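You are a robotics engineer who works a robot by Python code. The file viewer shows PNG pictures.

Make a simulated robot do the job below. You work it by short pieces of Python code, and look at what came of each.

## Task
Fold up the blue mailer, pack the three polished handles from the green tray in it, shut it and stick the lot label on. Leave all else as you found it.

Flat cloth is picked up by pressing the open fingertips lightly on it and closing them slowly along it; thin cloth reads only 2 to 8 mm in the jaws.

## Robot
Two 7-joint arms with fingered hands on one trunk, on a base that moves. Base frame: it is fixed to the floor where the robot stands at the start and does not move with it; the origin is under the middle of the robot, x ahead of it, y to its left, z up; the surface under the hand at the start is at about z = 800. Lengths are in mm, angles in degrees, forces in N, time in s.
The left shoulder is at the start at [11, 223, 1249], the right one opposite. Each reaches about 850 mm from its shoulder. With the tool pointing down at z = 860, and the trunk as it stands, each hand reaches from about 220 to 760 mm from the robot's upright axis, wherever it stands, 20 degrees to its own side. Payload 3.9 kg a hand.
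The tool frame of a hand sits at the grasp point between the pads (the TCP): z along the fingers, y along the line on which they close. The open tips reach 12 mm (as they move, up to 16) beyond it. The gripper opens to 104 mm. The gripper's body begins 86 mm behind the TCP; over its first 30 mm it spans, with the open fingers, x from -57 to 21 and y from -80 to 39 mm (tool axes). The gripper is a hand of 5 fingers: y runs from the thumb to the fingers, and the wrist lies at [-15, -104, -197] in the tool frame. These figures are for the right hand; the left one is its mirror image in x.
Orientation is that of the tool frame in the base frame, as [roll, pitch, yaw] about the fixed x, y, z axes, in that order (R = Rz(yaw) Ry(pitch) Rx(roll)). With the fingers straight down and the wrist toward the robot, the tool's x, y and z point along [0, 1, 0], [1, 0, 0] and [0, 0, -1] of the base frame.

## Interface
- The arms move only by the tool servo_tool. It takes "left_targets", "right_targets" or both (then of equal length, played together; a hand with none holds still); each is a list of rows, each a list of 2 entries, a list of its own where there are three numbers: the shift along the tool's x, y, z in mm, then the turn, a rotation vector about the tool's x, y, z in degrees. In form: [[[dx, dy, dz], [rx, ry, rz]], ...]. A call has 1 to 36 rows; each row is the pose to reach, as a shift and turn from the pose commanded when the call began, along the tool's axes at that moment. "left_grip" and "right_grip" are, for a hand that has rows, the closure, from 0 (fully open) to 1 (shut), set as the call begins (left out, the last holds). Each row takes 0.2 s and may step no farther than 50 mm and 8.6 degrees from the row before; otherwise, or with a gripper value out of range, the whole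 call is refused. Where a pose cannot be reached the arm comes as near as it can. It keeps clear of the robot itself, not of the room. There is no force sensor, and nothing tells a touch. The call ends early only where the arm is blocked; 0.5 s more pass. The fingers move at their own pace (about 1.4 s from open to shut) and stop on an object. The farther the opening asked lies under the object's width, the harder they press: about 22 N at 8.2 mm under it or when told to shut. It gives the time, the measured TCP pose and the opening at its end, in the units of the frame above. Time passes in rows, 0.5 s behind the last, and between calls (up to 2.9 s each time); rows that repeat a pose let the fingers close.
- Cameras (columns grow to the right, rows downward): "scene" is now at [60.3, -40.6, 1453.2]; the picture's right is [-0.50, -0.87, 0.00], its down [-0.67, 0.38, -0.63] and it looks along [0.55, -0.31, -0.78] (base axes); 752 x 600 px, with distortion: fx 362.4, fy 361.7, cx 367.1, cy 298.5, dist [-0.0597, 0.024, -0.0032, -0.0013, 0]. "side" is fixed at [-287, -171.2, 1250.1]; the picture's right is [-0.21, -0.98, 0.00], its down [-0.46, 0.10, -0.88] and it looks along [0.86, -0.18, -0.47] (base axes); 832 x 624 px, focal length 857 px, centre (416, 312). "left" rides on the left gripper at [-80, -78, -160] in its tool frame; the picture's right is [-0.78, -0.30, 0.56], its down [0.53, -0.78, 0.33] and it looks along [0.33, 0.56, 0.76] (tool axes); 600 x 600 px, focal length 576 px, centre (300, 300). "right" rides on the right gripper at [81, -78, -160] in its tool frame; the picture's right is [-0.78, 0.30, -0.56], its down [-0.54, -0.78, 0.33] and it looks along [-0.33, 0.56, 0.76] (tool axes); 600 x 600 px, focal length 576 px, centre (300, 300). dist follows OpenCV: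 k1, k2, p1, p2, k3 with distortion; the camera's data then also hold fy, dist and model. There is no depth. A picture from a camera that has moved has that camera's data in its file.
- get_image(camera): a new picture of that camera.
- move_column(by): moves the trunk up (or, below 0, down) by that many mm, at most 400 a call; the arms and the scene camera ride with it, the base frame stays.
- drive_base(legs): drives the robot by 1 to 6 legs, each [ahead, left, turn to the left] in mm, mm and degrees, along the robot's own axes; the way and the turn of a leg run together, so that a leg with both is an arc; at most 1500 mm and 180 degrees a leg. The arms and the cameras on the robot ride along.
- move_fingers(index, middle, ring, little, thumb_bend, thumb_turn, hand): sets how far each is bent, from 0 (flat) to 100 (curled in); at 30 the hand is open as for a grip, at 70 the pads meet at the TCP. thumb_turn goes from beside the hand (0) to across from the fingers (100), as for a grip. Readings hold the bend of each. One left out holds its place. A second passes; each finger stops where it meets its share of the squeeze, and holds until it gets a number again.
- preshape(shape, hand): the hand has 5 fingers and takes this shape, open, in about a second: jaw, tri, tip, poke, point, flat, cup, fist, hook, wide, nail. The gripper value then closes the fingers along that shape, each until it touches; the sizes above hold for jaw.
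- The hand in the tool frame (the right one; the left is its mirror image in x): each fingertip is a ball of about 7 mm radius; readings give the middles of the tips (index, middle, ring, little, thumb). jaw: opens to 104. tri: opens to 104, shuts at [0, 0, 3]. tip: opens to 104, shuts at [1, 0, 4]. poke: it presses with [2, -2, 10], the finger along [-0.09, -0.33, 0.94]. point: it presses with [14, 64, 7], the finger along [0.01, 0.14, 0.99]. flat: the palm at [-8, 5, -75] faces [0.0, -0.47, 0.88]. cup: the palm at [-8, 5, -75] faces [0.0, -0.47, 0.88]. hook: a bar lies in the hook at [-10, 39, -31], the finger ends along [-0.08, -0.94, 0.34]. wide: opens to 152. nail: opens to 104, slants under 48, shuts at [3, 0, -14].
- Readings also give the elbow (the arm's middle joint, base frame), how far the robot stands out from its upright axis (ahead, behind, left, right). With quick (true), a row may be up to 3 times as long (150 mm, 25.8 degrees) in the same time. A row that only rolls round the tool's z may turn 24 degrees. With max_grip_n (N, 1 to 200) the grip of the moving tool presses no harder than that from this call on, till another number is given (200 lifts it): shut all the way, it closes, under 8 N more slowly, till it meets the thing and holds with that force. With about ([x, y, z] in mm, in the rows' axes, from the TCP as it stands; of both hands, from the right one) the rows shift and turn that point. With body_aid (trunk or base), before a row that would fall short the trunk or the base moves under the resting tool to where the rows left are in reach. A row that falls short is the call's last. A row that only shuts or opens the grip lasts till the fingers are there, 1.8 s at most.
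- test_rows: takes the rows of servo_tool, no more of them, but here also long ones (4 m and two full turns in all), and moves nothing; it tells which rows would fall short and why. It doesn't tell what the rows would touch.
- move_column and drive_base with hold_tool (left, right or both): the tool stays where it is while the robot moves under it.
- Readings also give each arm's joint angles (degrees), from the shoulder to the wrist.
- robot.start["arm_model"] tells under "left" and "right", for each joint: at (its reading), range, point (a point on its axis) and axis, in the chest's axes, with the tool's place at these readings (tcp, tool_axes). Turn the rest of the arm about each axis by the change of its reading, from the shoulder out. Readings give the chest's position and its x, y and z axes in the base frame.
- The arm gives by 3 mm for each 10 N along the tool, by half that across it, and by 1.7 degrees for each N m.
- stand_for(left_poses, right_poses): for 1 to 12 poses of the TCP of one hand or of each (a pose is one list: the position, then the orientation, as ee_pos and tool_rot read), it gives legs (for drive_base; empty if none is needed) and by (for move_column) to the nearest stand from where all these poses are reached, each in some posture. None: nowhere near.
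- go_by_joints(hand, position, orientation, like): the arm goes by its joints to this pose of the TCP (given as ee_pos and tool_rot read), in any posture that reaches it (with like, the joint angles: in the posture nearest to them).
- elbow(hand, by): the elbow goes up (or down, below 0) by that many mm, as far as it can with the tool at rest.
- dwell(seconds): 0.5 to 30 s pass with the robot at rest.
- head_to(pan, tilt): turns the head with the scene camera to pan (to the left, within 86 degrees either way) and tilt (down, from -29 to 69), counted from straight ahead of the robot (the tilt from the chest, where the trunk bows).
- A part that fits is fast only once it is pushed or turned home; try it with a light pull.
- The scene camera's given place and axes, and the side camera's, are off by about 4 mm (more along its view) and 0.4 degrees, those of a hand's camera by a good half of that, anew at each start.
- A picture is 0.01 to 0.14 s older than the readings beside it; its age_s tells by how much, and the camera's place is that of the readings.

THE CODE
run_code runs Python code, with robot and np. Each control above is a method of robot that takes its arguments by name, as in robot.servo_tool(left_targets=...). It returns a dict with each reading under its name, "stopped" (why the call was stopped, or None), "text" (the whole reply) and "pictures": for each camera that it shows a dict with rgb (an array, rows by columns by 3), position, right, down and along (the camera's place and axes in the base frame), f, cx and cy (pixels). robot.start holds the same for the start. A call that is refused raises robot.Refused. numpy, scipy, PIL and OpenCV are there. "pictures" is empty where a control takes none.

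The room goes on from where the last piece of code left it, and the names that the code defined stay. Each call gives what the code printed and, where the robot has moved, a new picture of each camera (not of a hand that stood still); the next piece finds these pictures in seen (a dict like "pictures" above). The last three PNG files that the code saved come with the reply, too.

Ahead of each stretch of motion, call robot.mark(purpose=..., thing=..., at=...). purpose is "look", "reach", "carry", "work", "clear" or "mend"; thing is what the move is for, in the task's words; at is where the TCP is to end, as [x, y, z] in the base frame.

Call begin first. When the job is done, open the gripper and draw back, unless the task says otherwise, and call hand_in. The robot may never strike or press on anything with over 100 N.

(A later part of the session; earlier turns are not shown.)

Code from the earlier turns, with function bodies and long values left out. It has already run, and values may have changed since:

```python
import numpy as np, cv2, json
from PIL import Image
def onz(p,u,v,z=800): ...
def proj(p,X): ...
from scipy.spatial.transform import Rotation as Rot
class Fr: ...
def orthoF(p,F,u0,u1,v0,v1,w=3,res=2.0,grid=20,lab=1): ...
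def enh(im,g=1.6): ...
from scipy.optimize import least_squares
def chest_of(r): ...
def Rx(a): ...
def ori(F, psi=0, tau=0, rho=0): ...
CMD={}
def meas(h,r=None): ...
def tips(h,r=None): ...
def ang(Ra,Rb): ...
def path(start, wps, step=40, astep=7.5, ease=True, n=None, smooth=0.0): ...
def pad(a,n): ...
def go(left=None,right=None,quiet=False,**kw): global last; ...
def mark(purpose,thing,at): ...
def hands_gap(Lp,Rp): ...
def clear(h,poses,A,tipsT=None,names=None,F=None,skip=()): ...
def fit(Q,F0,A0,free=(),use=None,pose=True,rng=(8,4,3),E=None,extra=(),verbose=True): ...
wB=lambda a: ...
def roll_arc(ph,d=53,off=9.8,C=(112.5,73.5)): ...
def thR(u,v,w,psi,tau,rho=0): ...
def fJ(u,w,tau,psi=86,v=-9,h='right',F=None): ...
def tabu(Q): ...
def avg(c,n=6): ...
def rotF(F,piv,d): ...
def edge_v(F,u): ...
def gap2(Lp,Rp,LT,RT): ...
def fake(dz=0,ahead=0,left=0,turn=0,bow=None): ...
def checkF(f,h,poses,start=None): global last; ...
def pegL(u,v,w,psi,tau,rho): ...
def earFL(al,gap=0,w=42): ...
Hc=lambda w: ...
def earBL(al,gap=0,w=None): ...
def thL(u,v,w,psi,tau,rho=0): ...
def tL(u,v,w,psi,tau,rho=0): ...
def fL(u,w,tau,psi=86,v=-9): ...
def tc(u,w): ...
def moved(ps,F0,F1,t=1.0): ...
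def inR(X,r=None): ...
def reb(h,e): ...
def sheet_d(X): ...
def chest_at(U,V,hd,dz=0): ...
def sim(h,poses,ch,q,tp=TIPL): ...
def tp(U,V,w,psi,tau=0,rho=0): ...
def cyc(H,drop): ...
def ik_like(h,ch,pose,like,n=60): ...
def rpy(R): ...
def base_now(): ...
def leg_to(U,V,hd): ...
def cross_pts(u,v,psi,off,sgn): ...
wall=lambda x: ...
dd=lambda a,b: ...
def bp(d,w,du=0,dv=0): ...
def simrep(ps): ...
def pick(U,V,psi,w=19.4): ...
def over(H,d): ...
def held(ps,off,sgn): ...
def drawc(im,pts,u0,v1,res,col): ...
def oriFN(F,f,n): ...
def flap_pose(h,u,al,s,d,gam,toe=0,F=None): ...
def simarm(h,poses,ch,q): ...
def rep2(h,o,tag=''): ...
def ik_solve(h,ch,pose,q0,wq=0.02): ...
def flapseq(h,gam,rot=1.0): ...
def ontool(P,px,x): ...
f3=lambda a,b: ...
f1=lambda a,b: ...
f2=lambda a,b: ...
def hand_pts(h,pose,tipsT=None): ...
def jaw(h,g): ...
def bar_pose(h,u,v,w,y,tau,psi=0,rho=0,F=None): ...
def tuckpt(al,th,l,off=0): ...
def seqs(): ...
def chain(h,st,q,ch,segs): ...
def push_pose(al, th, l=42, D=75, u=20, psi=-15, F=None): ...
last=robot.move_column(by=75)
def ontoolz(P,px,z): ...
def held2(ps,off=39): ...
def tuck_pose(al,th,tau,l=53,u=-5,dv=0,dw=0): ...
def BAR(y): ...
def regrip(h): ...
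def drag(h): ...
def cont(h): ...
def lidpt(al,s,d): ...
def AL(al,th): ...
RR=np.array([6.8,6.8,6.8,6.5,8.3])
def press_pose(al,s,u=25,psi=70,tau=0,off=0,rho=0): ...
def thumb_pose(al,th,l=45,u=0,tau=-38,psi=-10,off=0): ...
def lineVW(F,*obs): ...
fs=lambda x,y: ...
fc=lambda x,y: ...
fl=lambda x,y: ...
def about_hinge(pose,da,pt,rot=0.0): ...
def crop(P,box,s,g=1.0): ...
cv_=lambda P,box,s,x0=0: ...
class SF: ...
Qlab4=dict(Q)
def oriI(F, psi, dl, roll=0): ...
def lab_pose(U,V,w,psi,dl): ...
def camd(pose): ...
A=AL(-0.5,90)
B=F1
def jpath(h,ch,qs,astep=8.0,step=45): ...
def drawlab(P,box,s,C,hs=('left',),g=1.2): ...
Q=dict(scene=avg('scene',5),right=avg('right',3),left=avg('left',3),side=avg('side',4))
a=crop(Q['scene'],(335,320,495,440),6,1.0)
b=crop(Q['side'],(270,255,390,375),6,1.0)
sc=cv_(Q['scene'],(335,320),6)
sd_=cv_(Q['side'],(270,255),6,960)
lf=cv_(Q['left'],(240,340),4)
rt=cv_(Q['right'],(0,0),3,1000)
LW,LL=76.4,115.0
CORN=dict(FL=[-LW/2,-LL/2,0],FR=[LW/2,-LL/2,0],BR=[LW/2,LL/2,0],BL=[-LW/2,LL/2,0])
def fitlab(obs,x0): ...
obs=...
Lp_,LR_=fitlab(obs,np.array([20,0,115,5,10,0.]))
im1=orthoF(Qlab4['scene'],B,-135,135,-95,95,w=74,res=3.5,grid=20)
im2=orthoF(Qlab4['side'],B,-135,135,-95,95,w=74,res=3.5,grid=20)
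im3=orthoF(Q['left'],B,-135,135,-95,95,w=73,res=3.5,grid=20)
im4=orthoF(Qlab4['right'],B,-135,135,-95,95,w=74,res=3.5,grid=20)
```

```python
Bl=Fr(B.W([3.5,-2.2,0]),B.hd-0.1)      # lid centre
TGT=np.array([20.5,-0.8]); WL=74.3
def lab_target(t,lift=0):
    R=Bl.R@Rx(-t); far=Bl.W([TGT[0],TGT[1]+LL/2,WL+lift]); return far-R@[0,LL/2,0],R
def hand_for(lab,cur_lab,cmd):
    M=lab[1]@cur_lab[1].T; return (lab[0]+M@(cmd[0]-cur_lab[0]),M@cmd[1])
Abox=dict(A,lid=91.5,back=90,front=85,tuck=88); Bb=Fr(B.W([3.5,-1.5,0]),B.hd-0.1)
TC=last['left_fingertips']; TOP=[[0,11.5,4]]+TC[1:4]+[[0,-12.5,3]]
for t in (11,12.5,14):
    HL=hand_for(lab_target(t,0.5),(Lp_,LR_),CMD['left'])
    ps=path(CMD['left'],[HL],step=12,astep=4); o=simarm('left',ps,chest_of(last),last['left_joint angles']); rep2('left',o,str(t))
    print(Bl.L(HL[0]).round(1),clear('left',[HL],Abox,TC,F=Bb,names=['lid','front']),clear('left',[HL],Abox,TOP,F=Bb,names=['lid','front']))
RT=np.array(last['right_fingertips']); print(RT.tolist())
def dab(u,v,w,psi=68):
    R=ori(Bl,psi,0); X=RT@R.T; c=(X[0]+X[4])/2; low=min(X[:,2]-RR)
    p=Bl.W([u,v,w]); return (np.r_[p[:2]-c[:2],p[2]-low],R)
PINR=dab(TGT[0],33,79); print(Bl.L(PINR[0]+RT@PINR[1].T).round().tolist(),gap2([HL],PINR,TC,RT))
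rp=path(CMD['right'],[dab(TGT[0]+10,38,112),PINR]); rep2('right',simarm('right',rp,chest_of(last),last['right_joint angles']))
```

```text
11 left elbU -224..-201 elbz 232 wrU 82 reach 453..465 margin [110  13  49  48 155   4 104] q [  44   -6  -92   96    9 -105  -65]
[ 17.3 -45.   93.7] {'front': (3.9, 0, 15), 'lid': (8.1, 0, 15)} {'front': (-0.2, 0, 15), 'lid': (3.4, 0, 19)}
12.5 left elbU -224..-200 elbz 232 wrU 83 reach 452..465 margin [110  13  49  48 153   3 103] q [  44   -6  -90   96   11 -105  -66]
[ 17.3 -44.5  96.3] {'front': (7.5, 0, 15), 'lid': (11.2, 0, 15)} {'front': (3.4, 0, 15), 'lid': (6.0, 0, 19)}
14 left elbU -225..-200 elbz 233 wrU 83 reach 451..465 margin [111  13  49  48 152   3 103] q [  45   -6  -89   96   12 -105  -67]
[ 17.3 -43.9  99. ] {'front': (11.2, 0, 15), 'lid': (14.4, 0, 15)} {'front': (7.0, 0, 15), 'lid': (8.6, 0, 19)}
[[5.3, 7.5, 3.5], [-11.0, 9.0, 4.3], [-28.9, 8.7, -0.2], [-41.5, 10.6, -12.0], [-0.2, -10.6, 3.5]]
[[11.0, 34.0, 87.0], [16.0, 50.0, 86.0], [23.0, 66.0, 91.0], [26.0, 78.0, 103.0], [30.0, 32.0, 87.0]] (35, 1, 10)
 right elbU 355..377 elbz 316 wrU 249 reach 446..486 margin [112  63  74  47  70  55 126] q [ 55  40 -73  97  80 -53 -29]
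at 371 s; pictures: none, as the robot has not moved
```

```python
HL=hand_for(lab_target(12.5,0.5),(Lp_,LR_),CMD['left'])
Hm=hand_for(lab_target(11,7),(Lp_,LR_),CMD['left'])
lp=path(CMD['left'],[Hm],n=4)+path(Hm,[HL],n=2)
# the right hand reads about (-2,+1.5,-2) off its aim
PINR=dab(TGT[0]+2,32,79.5)
rp=path(CMD['right'],[dab(TGT[0]+22,40,120),dab(TGT[0]+2,32,98)],n=6,smooth=0.4)+[dab(TGT[0]+2,32,87),dab(TGT[0]+2,32,82),PINR]
print(min(gap2([a],b,TC,RT) for a,b in zip(pad(list(lp),len(rp)),rp)))
mark('carry','lot label',HL[0])
r=go(left=lp,right=rp); print(last['left_fingertips'],last['clock'],Bl.L(tips('right')).round(1).tolist())
Q=dict(scene=avg('scene',4),right=avg('right',3),left=avg('left',3),side=avg('side',3))
tl=lab_target(12.5,0); C=np.array([tl[0]+tl[1]@c for c in CORN.values()])
Image.fromarray(np.hstack([drawlab(Q['scene'],(370,310,490,430),5,C,()),drawlab(Q['left'],(220,300,520,600),2,C,()),drawlab(Q['right'],(0,0,600,600),1,C,())])).save('a.png')
```

```text
(40, 1, 10)
left B [ 21.5 -47.2  97.6] err [ 0.7 -0.5  1.3] aerr 0.2 gap 0.1 q [43.4, -5.8, -89.5, 95.8, 9.6, -105.1, -66.7] elbowT [-224.  293.  231.]
right B [24.6 35.3 94.6] err [-1.   2.6  3.3] aerr 0.4 gap 2.3 q [53.8, 39.4, -71.6, 96.8, 78.9, -53.4, -28.7] elbowT [353. 193. 312.]
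[[-2.4, 1.9, 4.1], [8.9, -3.0, -57.9], [24.9, -3.8, -65.5], [37.1, -5.0, -69.8], [0.6, -7.2, 1.8]] 372.9 [[12.1, 35.5, 91.1], [16.8, 51.1, 90.4], [23.8, 67.6, 94.9], [26.8, 79.9, 106.8], [29.6, 34.4, 92.1]]
at 373 s; pictures: scene, right, left, side, a.png
```

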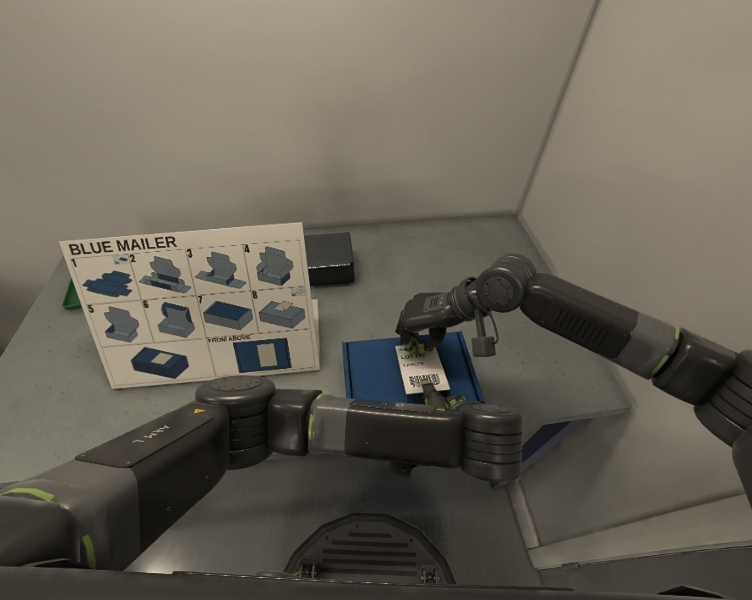

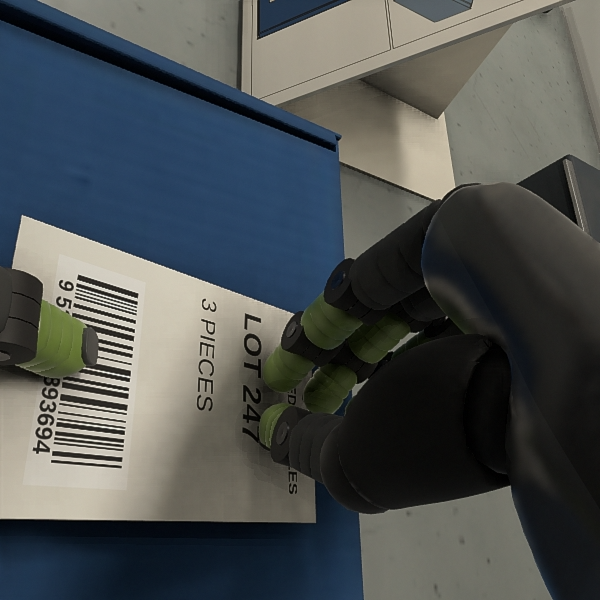

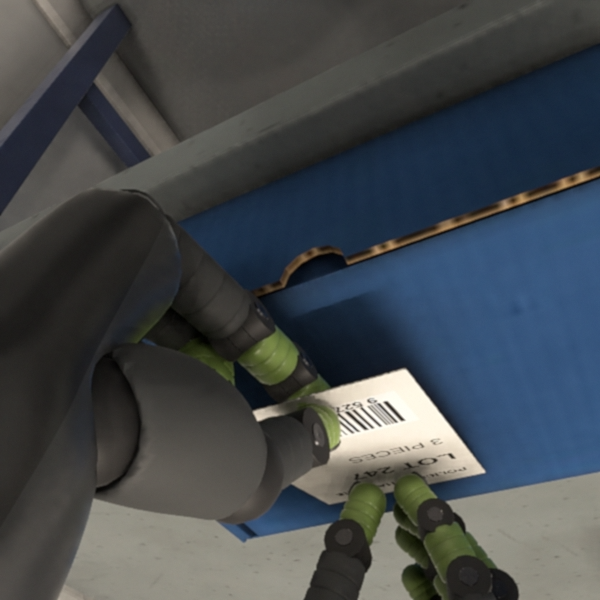

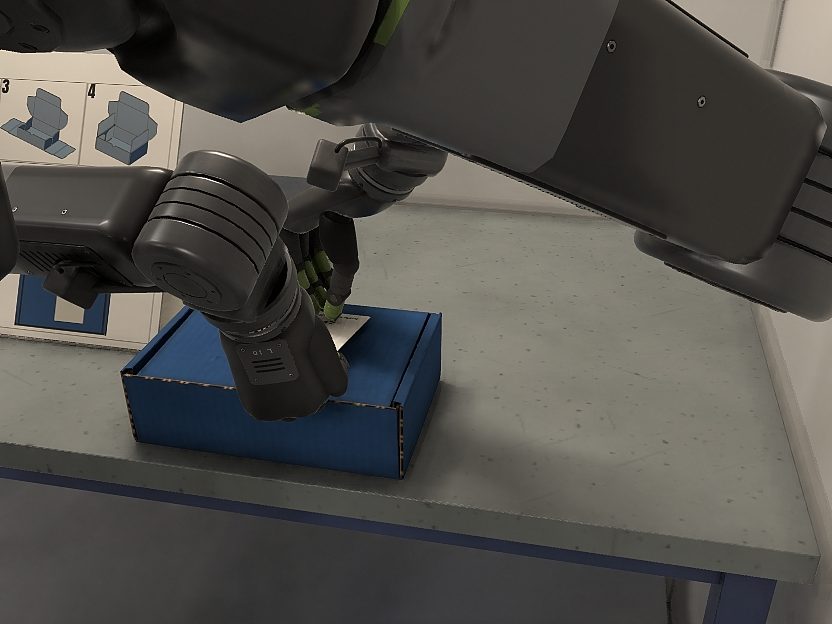

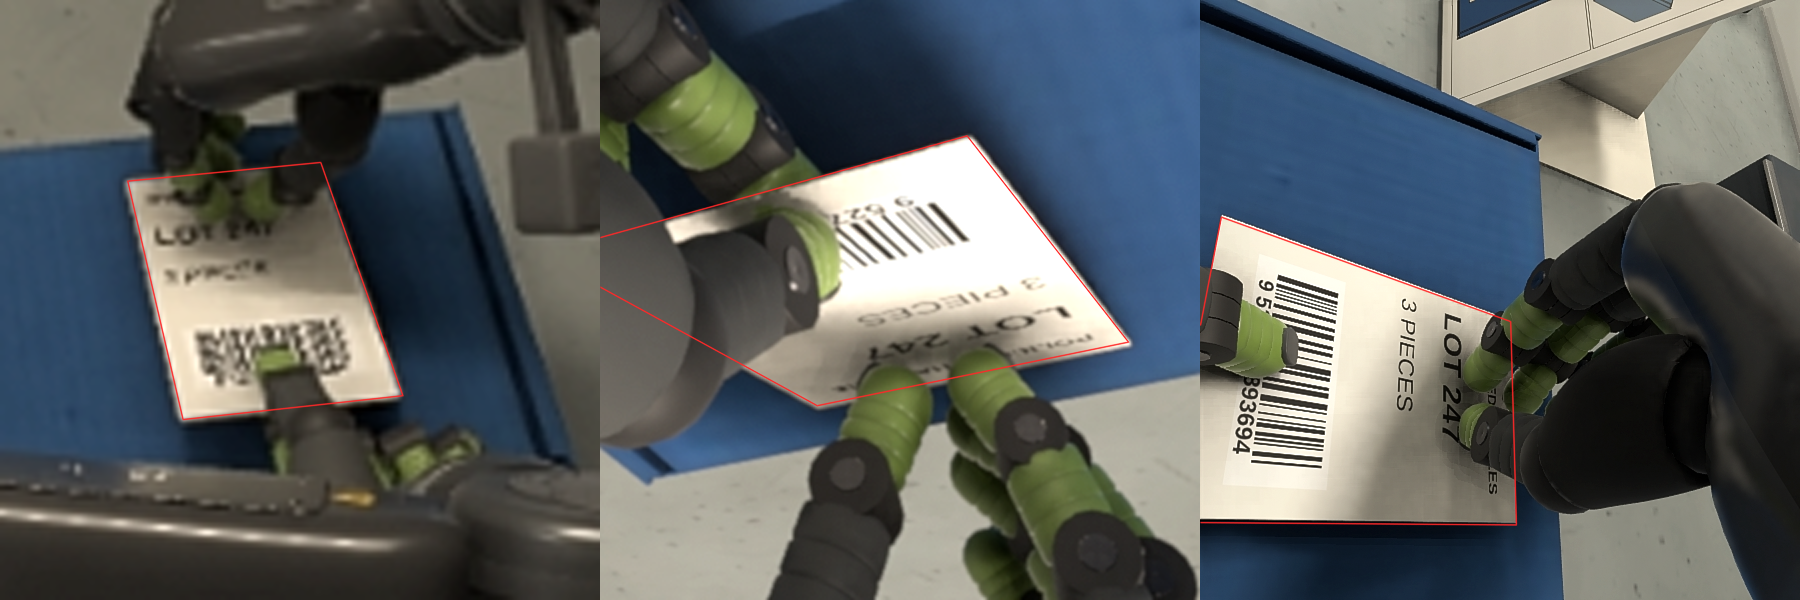

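```python
sh=lambda P_,d_:(P_[0]+Bl.R@np.array(d_,float),P_[1])
lp=[sh(HL,[0,0,0.5]),sh(HL,[0,-2,1]),sh(HL,[0,-9,1]),sh(HL,[0,-19,0.5]),sh(HL,[0,-30,0])]
AW=(HL[0]+Bl.R@[-125,-62,50],oriI(Bl,-14,22,-11))
print(ang(HL[1],oriI(Bl,7,18,-11)),ang(HL[1],oriI(Bl,7,18,11)))
rl=-11 if ang(HL[1],oriI(Bl,7,18,-11))<ang(HL[1],oriI(Bl,7,18,11)) else 11
AW=(HL[0]+Bl.R@[-135,-55,55],oriI(Bl,-14,22,rl))
away=path(lp[-1],[(HL[0]+Bl.R@[-22,-48,14],oriI(Bl,1,19,rl)),AW],step=40,smooth=0.5)
rp=[sh(PINR,[0,0,-d_]) for d_ in (2,3,4.5,6,6.5)]
o=simarm('left',lp+away,chest_of(last),last['left_joint angles']); rep2('left',o); print(clear('left',lp+away,Abox,TOP,F=Bb,names=['lid','front','topL']),len(away))
if o[:,13].min()>-114:
    mark('clear','lot label',AW[0])
    r=go(left=lp+away,right=rp,left_grip=0.88); print(last['clock'],Bl.L(tips('right')).round(1).tolist())
    Q=dict(scene=avg('scene',4),right=avg('right',3),left=avg('left',3),side=avg('side',3))
    tl=lab_target(0,0.3); C=np.array([tl[0]+tl[1]@c for c in CORN.values()])
    Image.fromarray(np.hstack([drawlab(Q['scene'],(370,310,490,430),5,C,()),drawlab(Q['side'],(230,250,430,450),3,C,()),drawlab(Q['right'],(0,0,600,600),1,C,())])).save('a.png')
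```

```text
2.296351099774555 21.4600872739479
 left elbU -387..-220 elbz 222 wrU 67 reach 254..453 margin [107  16  52   4 150   6  97] q [  47   24  -95  140   14 -105  -75]
{'front': (3.9, 0, 15), 'lid': (6.5, 0, 19), 'topL': (58.3, 9, 19)} 6
left B [-115.4 -102.2  151.5] err [-1.  -0.7  0.2] aerr 0.3 gap 12.7 q [46.8, 23.4, -94.3, 140.4, 13.9, -105.6, -75.7] elbowT [-386.  322.  253.]
right B [23.5 33.  85.7] err [-2.1  0.3  0.9] aerr 0.3 gap 5.3 q [53.2, 39.3, -71.7, 96.0, 78.9, -52.8, -29.5] elbowT [352. 193. 309.]
376.3 [[11.0, 33.2, 82.2], [15.7, 48.6, 82.4], [22.7, 65.3, 86.0], [25.7, 77.7, 97.8], [29.0, 31.8, 82.4]]
at 376 s; pictures: scene, right, left, side, a.png
```

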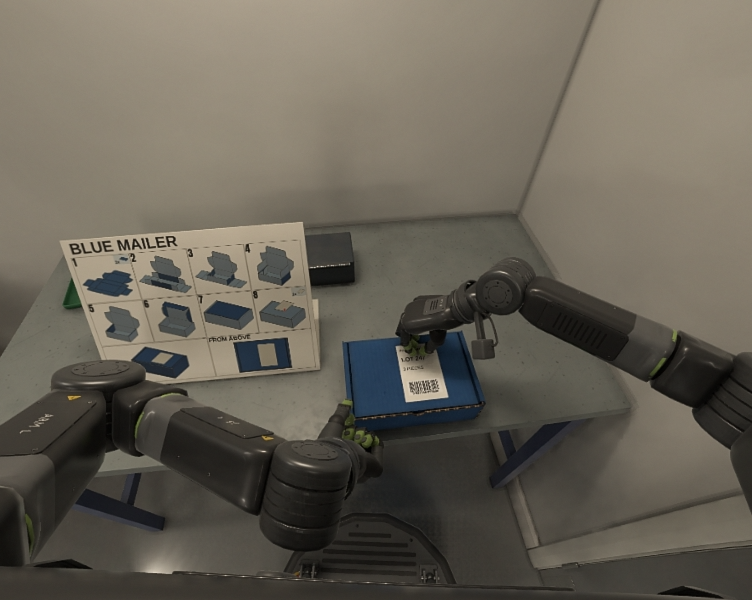

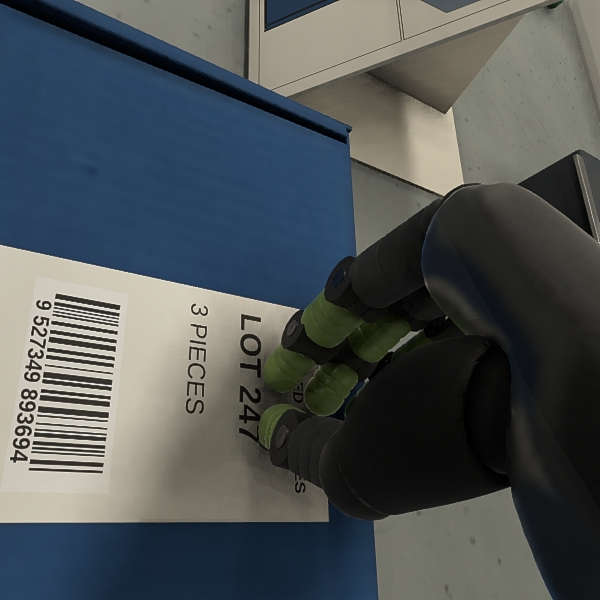

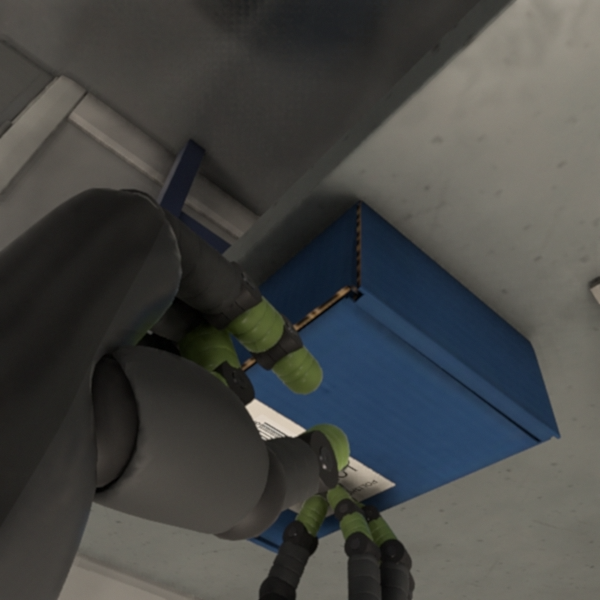

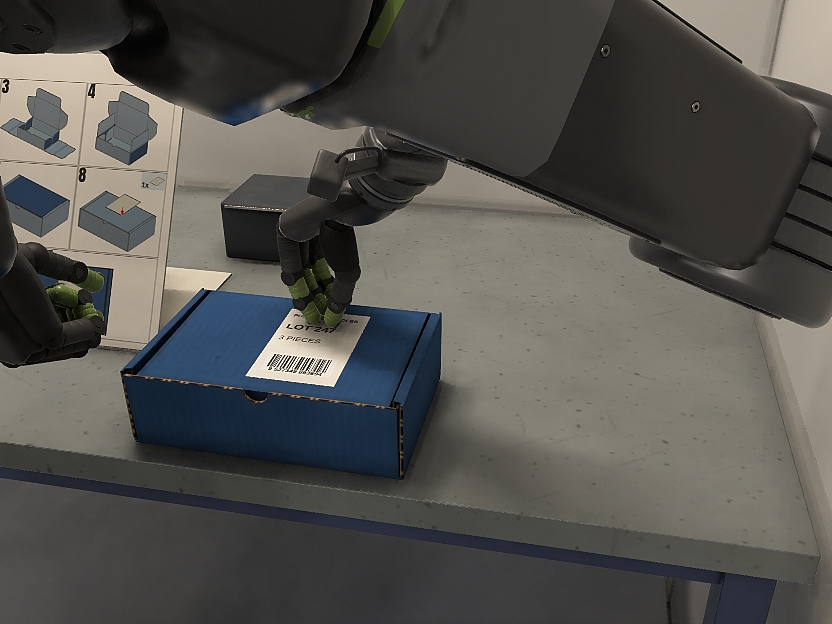

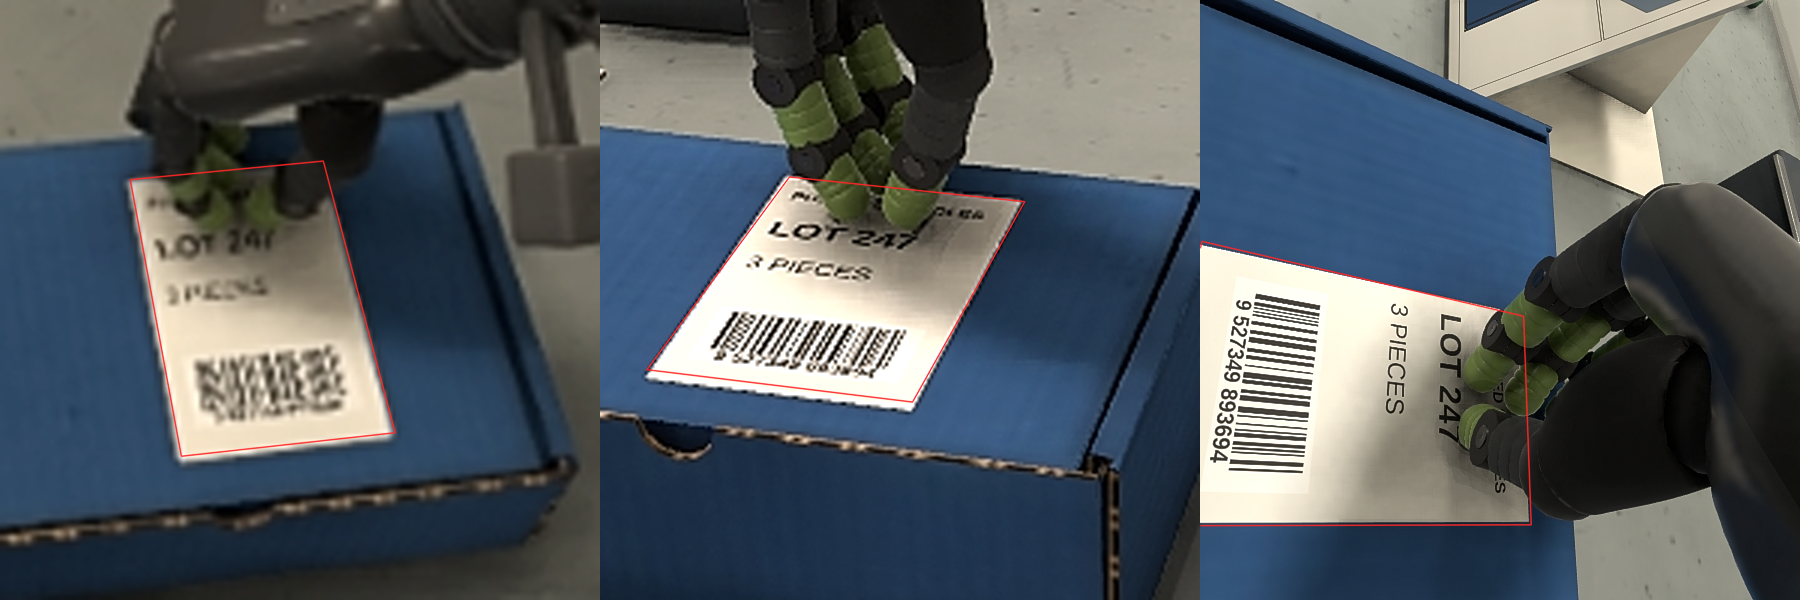

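```python
u0=TGT[0]+2
rp=[dab(u0,32,70),dab(u0,32,68.5),dab(u0,32,68.5),dab(u0,32,68.5),dab(u0,31,80),
    dab(u0,14,85,66),dab(u0,-4,80,64),dab(u0,-5,71,64),dab(u0,-5,68,64),dab(u0,-5,68,64),dab(u0,-5,68,64),dab(u0,-6,79,64),
    dab(u0,-24,84,61),dab(u0,-42,79,58),dab(u0,-43,70,58),dab(u0,-43,67.5,58),dab(u0,-43,67.5,58),dab(u0,-43,67.5,58)]
o=simarm('right',rp,chest_of(last),last['right_joint angles']); rep2('right',o); print(hands_gap([CMD['left']],rp))
if o[:,0].max()<402:
    mark('work','lot label',rp[-1][0])
    r=go(right=rp); print(last['clock'],Bl.L(tips('right')).round(1).tolist())
```

```text
right elbU 352..386 elbz 308 wrU 159 reach 367..454 margin [111  62  74  28  85  62 142] q [ 45  49 -73 115  59 -49  -4]
(107, 'row', 14, (23, 7))
right B [ 23.8 -42.5  83.5] err [-2.2 -0.2  4.2] aerr 0.4 gap 6.5 q [46.1, 48.6, -73.1, 115.9, 58.8, -49.4, -3.0] elbowT [387. 140. 309.]
380.5 [[9.7, -40.1, 80.3], [19.0, -26.6, 80.0], [28.3, -11.1, 83.8], [33.4, 0.5, 95.7], [28.4, -44.8, 81.4]]
at 380 s; pictures: scene, right, side
```

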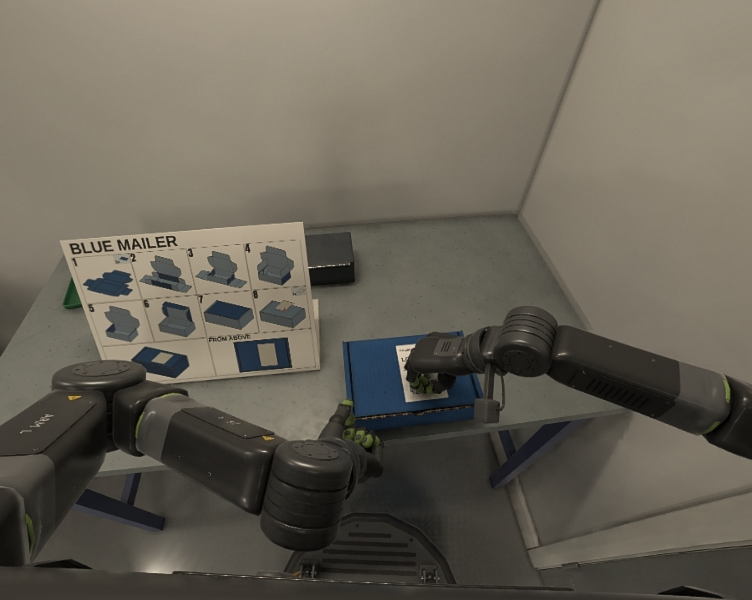

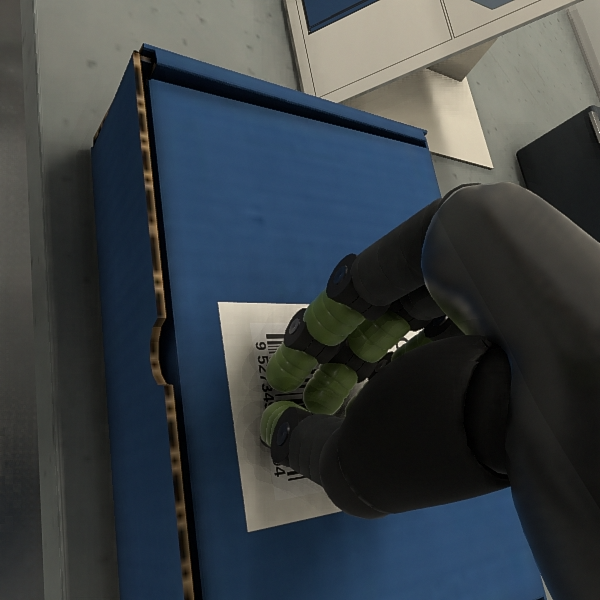

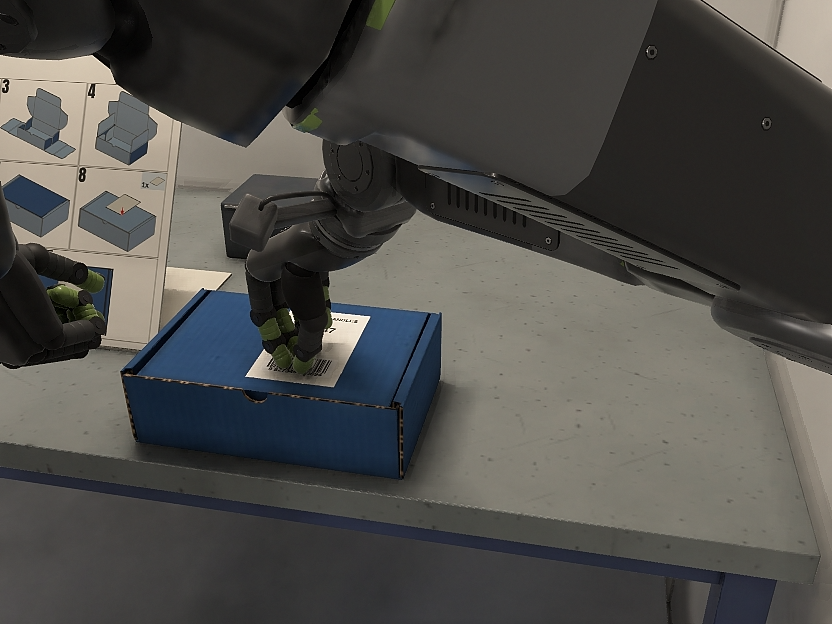

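```python
Qpre=dict(side=avg('side',4))
st_=[dab(u0,-43,70.5,58),dab(u0,-38,71,58),dab(u0,-32,71,58),dab(u0,-30,82,58)]
RF=(Bl.W([150,25,190]),ori(Bl,50,0))
rp=path(st_[-1],[dab(u0+15,-22,125,56),RF],step=42,smooth=0.5)
LF=(CMD['left'][0]+Bl.R@[-55,62,40],CMD['left'][1])
lp=path(CMD['left'],[(CMD['left'][0]+Bl.R@[-10,18,22],CMD['left'][1]),LF],n=len(rp),smooth=0.4)
OT=[[0,57,3],[9,-3,-45],[25,-7,-54],[36,-8,-61],[0,-59,2]]
orr=simarm('right',st_+rp,chest_of(last),last['right_joint angles']); ol=simarm('left',lp,chest_of(last),last['left_joint angles']); rep2('right',orr); rep2('left',ol)
cl=clear('left',lp[1:],Abox,OT,F=Bb); sd=min(sheet_d(c)-r_ for x in lp for c,r_ in hand_pts('left',x,OT)); print(cl,sd,clear('right',rp[-1:],Abox,jaw('right',0),F=Bb))
if orr[:,0].max()<403 and sd>40 and ol[:,6].min()>248:
    mark('work','lot label',st_[2][0])
    r=go(right=st_)
    mark('clear','blue mailer',RF[0])
    r=go(left=lp,right=rp,left_grip=0.0,right_grip=0.0); print(last['clock'])
    Q=dict(scene=avg('scene',5),right=avg('right',3),left=avg('left',3),side=avg('side',4))
    Image.fromarray(np.vstack([crop(Qpre['side'],(100,275,460,490),3,1.4),crop(Q['side'],(100,275,460,490),3,1.4)])).save('a.png')
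```

```text
right elbU 382..424 elbz 310 wrU 274 reach 367..405 margin [112  71  74  28  78  58 154] q [ 58  61 -64 108  86 -57 -18]
 left elbU -468..-390 elbz 257 wrU -131 reach 232..251 margin [114  47  54   0 137   9  88] q [ 54  39 -84 144  27 -96 -84]
{'front': (42.4, 0, 19), 'topL': (43.4, 0, 19), 'outL': (43.8, 0, 19), 'earFL': (44.6, 0, 19), 'inL': (46.3, 0, 19)} 163.3518252590267 {'topR': (104.0, 0, 20), 'lid': (104.7, 0, 20), 'inR': (105.5, 0, 20), 'outR': (105.6, 0, 20), 'back': (106.1, 0, 20)}
at 380 s; pictures: none, as the robot has not moved
```

```python
RF=(Bl.W([75,30,185]),ori(Bl,56,0))
rp=path(st_[-1],[dab(u0+8,-18,125,58),RF],step=42,smooth=0.5)
LF=(CMD['left'][0]+Bl.R@[-35,85,30],CMD['left'][1])
lp=path(CMD['left'],[(CMD['left'][0]+Bl.R@[-8,28,18],CMD['left'][1]),LF],n=len(rp),smooth=0.4)
orr=simarm('right',st_+rp,chest_of(last),last['right_joint angles']); ol=simarm('left',lp,chest_of(last),last['left_joint angles']); rep2('right',orr); rep2('left',ol)
cl=clear('left',lp[1:],Abox,OT,F=Bb); sd=min(sheet_d(c)-r_ for x in lp for c,r_ in hand_pts('left',x,OT)); print(cl,sd,clear('right',rp[-1:],Abox,jaw('right',0),F=Bb),gap2([LF],RF,OT,jaw('right',0)))
if orr[:,0].max()<403 and sd>40 and ol[:,6].min()>248:
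    mark('work','lot label',st_[2][0])
    r=go(right=st_)
    mark('clear','blue mailer',RF[0])
    r=go(left=lp,right=rp,left_grip=0.0,right_grip=0.0); print(last['clock'])
    Q=dict(scene=avg('scene',5),right=avg('right',3),left=avg('left',3),side=avg('side',4))
    Image.fromarray(np.vstack([crop(Qpre['side'],(100,275,460,490),3,1.4),crop(Q['side'],(100,275,460,490),3,1.4)])).save('a.png')
```

```text
right elbU 382..397 elbz 310 wrU 204 reach 371..402 margin [110  71  74  29  84  56 158] q [ 60  51 -66 108  80 -59 -14]
 left elbU -453..-393 elbz 259 wrU -131 reach 253..264 margin [114  47  54   4 136  10  87] q [ 55  36 -83 138  28 -93 -85]
{'topL': (35.9, 0, 19), 'outL': (36.9, 0, 19), 'front': (37.3, 0, 19), 'inL': (38.6, 0, 19), 'earFL': (39.2, 0, 19)} 140.4792964349278 {'lid': (99.6, 0, 20), 'topR': (99.9, 0, 23), 'back': (101.1, 0, 20), 'outR': (101.3, 0, 23), 'inR': (101.7, 0, 23)} (173, 18, 19)
right B [ 25.1 -26.5  91.5] err [-0.9  2.7 -2.3] aerr 0.2 gap 2.7 q [48.1, 47.4, -72.5, 113.8, 61.8, -50.8, -4.6] elbowT [379. 152. 310.]
left B [-147.   -16.3  181.5] err [2.2 0.1 0.2] aerr 0.3 gap 91.9 q [54.6, 36.1, -83.4, 138.1, 28.2, -93.2, -85.1] elbowT [-452.  337.  309.]
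right B [ 76.8  28.4 183.5] err [-1.8  0.7 -1.5] aerr 0.2 gap 96.6 q [59.6, 50.7, -66.6, 108.7, 79.5, -58.5, -12.9] elbowT [393. 164. 360.]
384.8
at 393 s; pictures: scene, right, left, side, a.png
```

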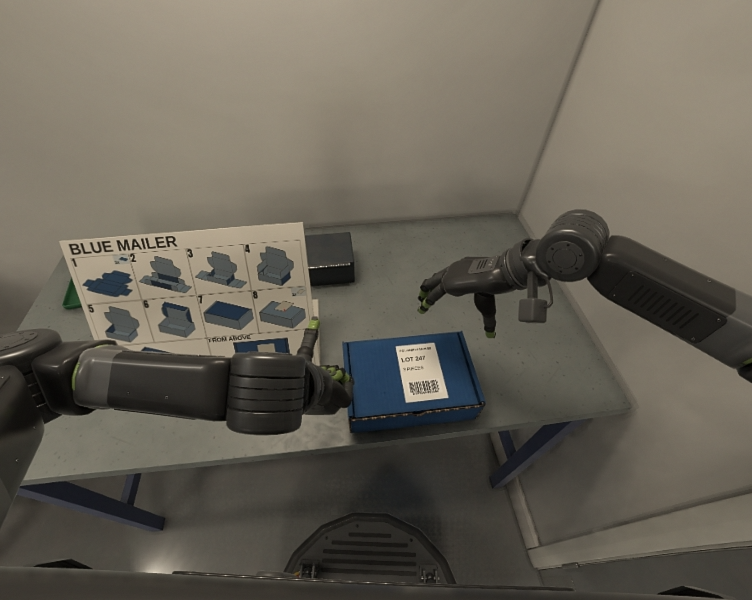

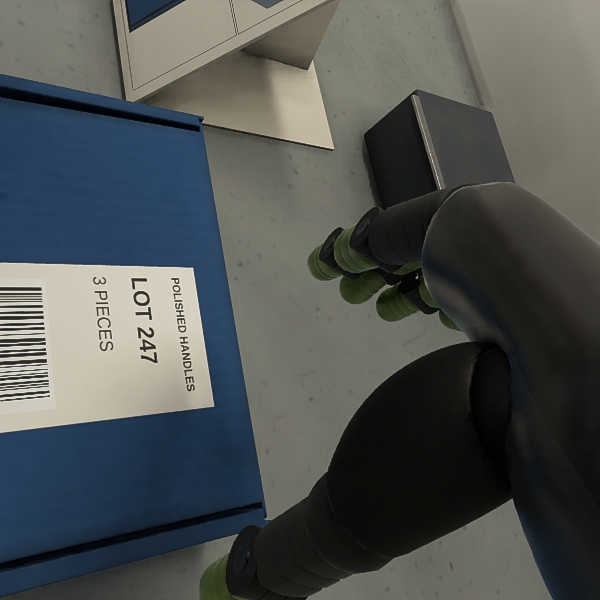

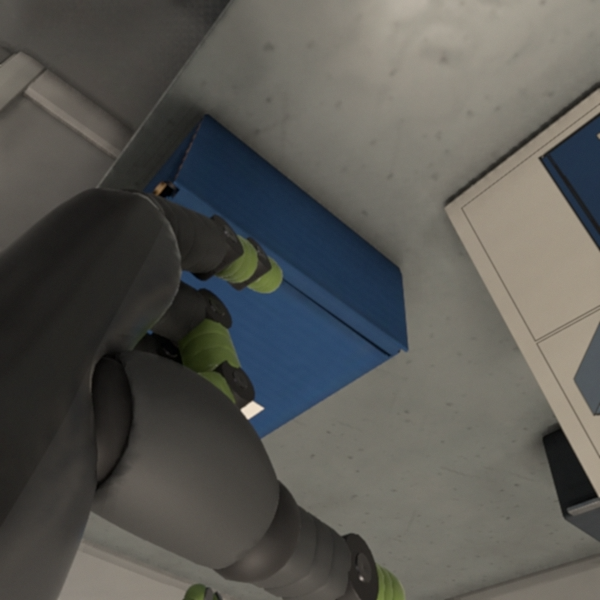

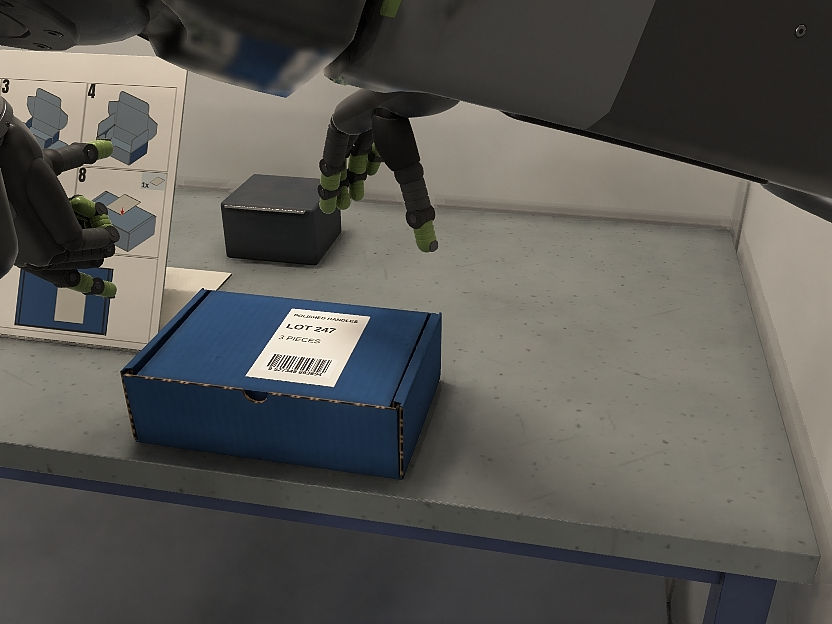

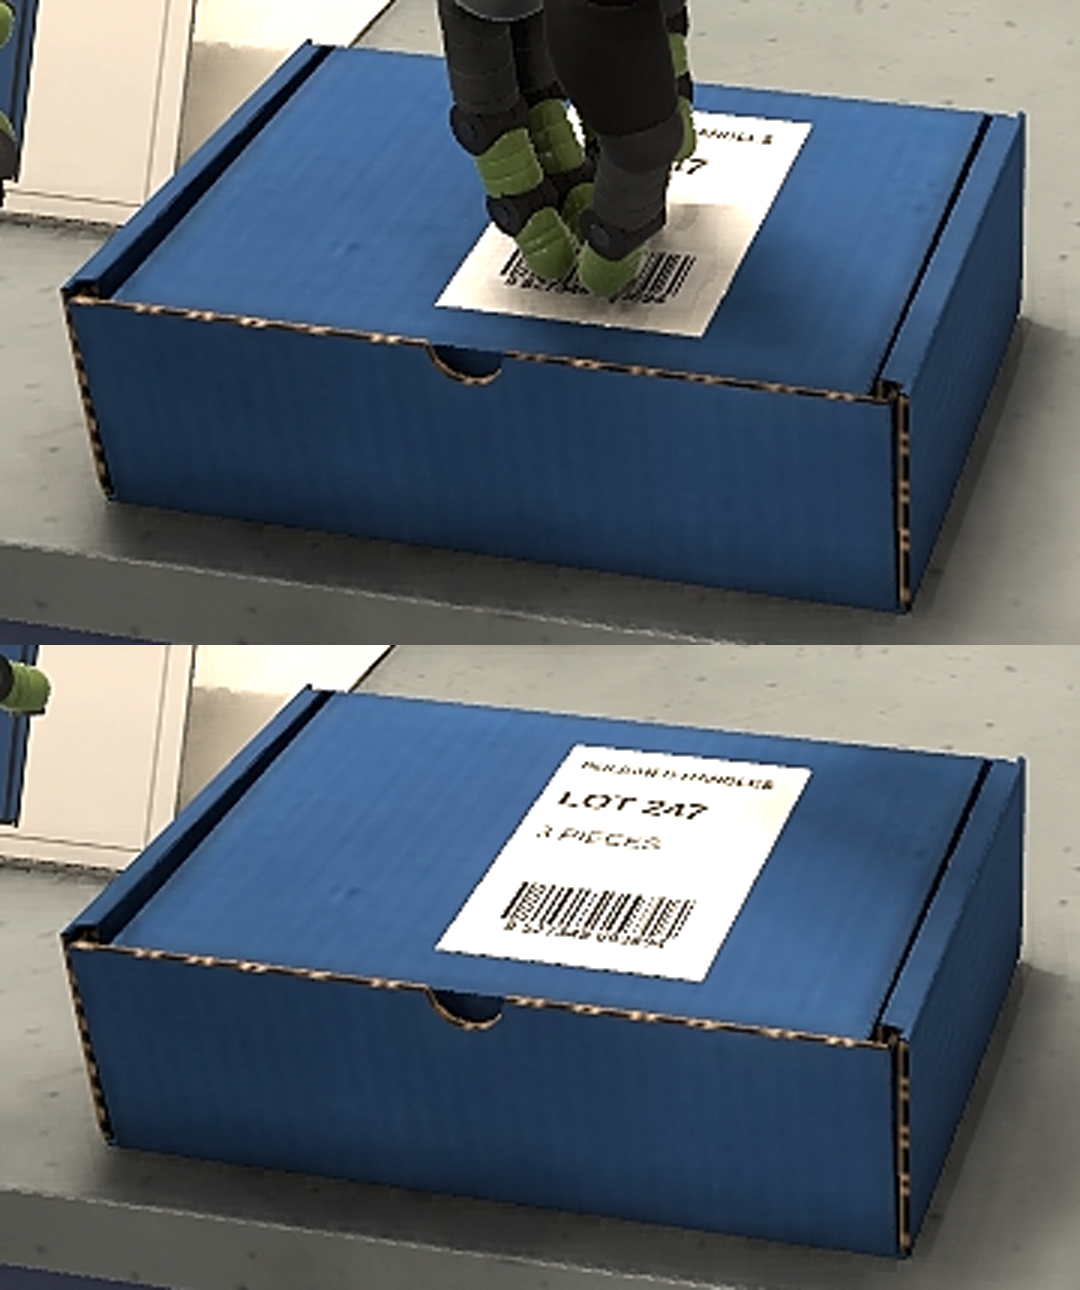

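```python
im1=orthoF(Q['scene'],Bl,-135,135,-95,95,w=74,res=3.5,grid=20); im2=orthoF(Q['side'],Bl,-135,135,-95,95,w=73.5,res=3.5,grid=20)
for im in (im1,im2):
    m=(im.astype(int).min(2)>0.75*np.percentile(im.min(2)[200:460,440:660],80)).astype(np.uint8); m[:105]=0; m[560:]=0; m[:,:330]=0; m[:,760:]=0
    m=cv2.morphologyEx(m,cv2.MORPH_CLOSE,np.ones((15,15),np.uint8)); c=max(cv2.findContours(m,cv2.RETR_EXTERNAL,cv2.CHAIN_APPROX_NONE)[0],key=cv2.contourArea)
    (x,y),(a,b),an=cv2.minAreaRect(c); print('label centre',round(x/3.5-135,1),round(95-y/3.5,1),'size',round(a/3.5,1),round(b/3.5,1),'angle',round(an,1))
Image.fromarray(np.hstack([im1,im2])).save('a.png')
s0=robot.start['pictures']['side']['rgb']; Image.fromarray(np.hstack([s0,Q['side']['rgb']])).save('b.png')
```

```text
label centre 19.5 -1.5 size 117.2 76.7 angle 89.8
label centre 19.6 -0.7 size 122.0 77.0 angle 88.9
at 393 s; pictures: a.png, b.png
```

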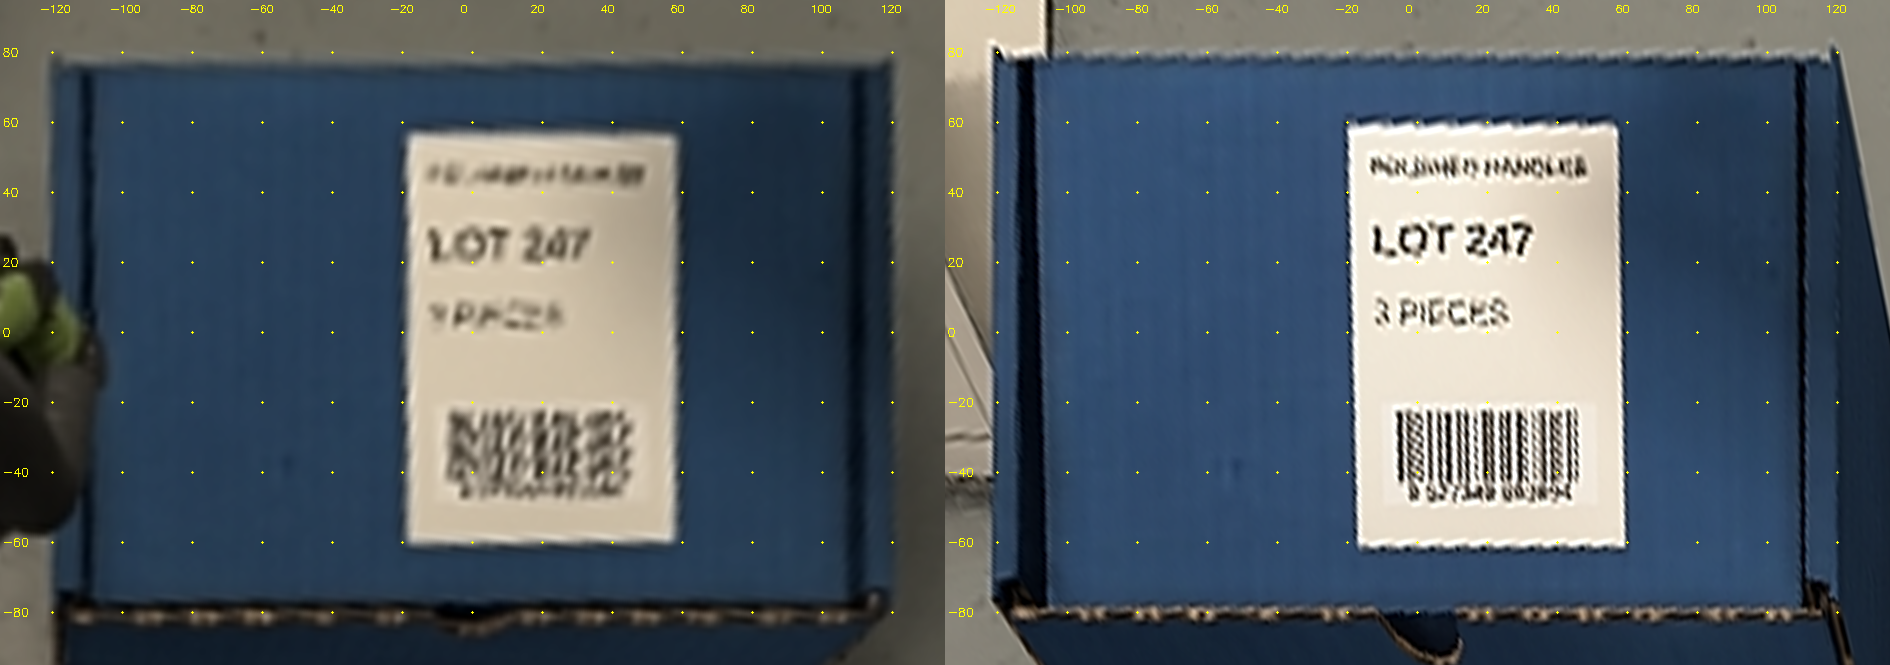

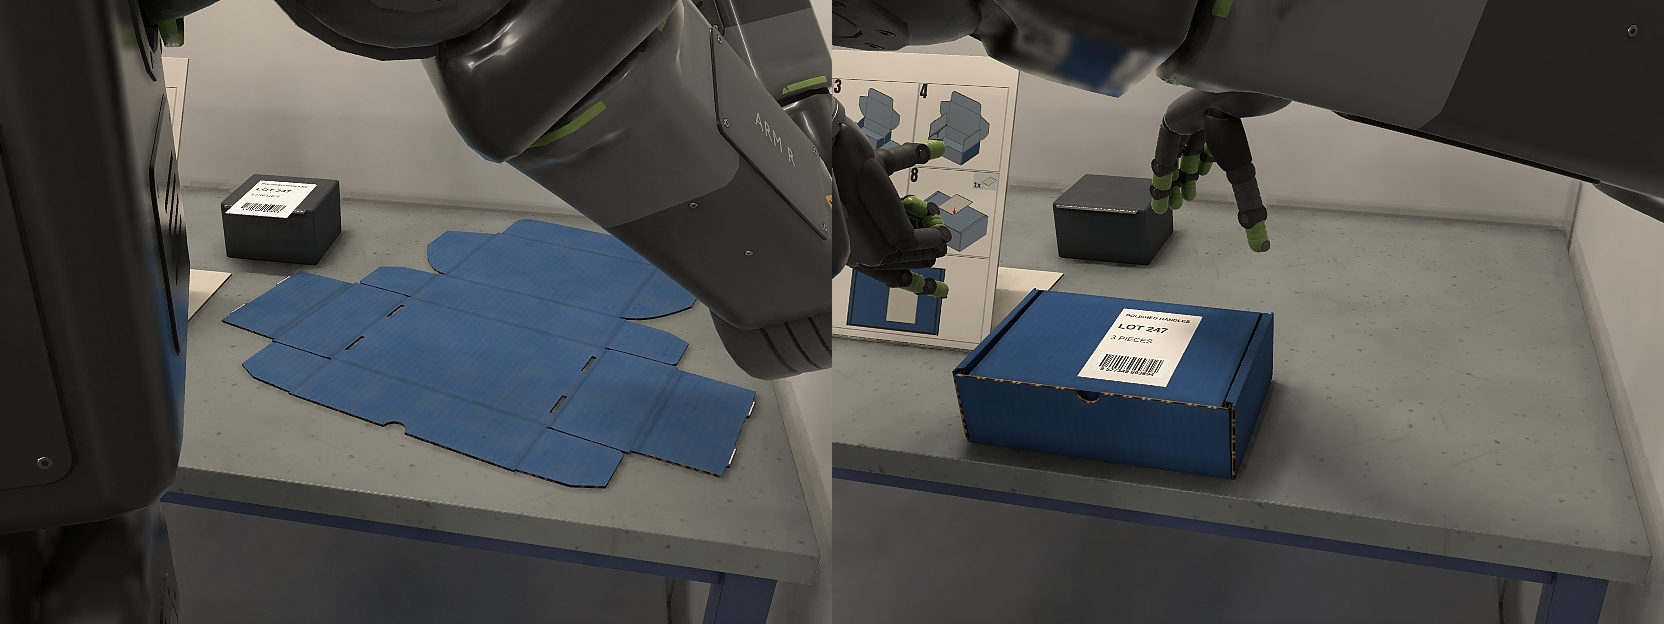

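Request:
hand_in()

```text
Handed in.
```

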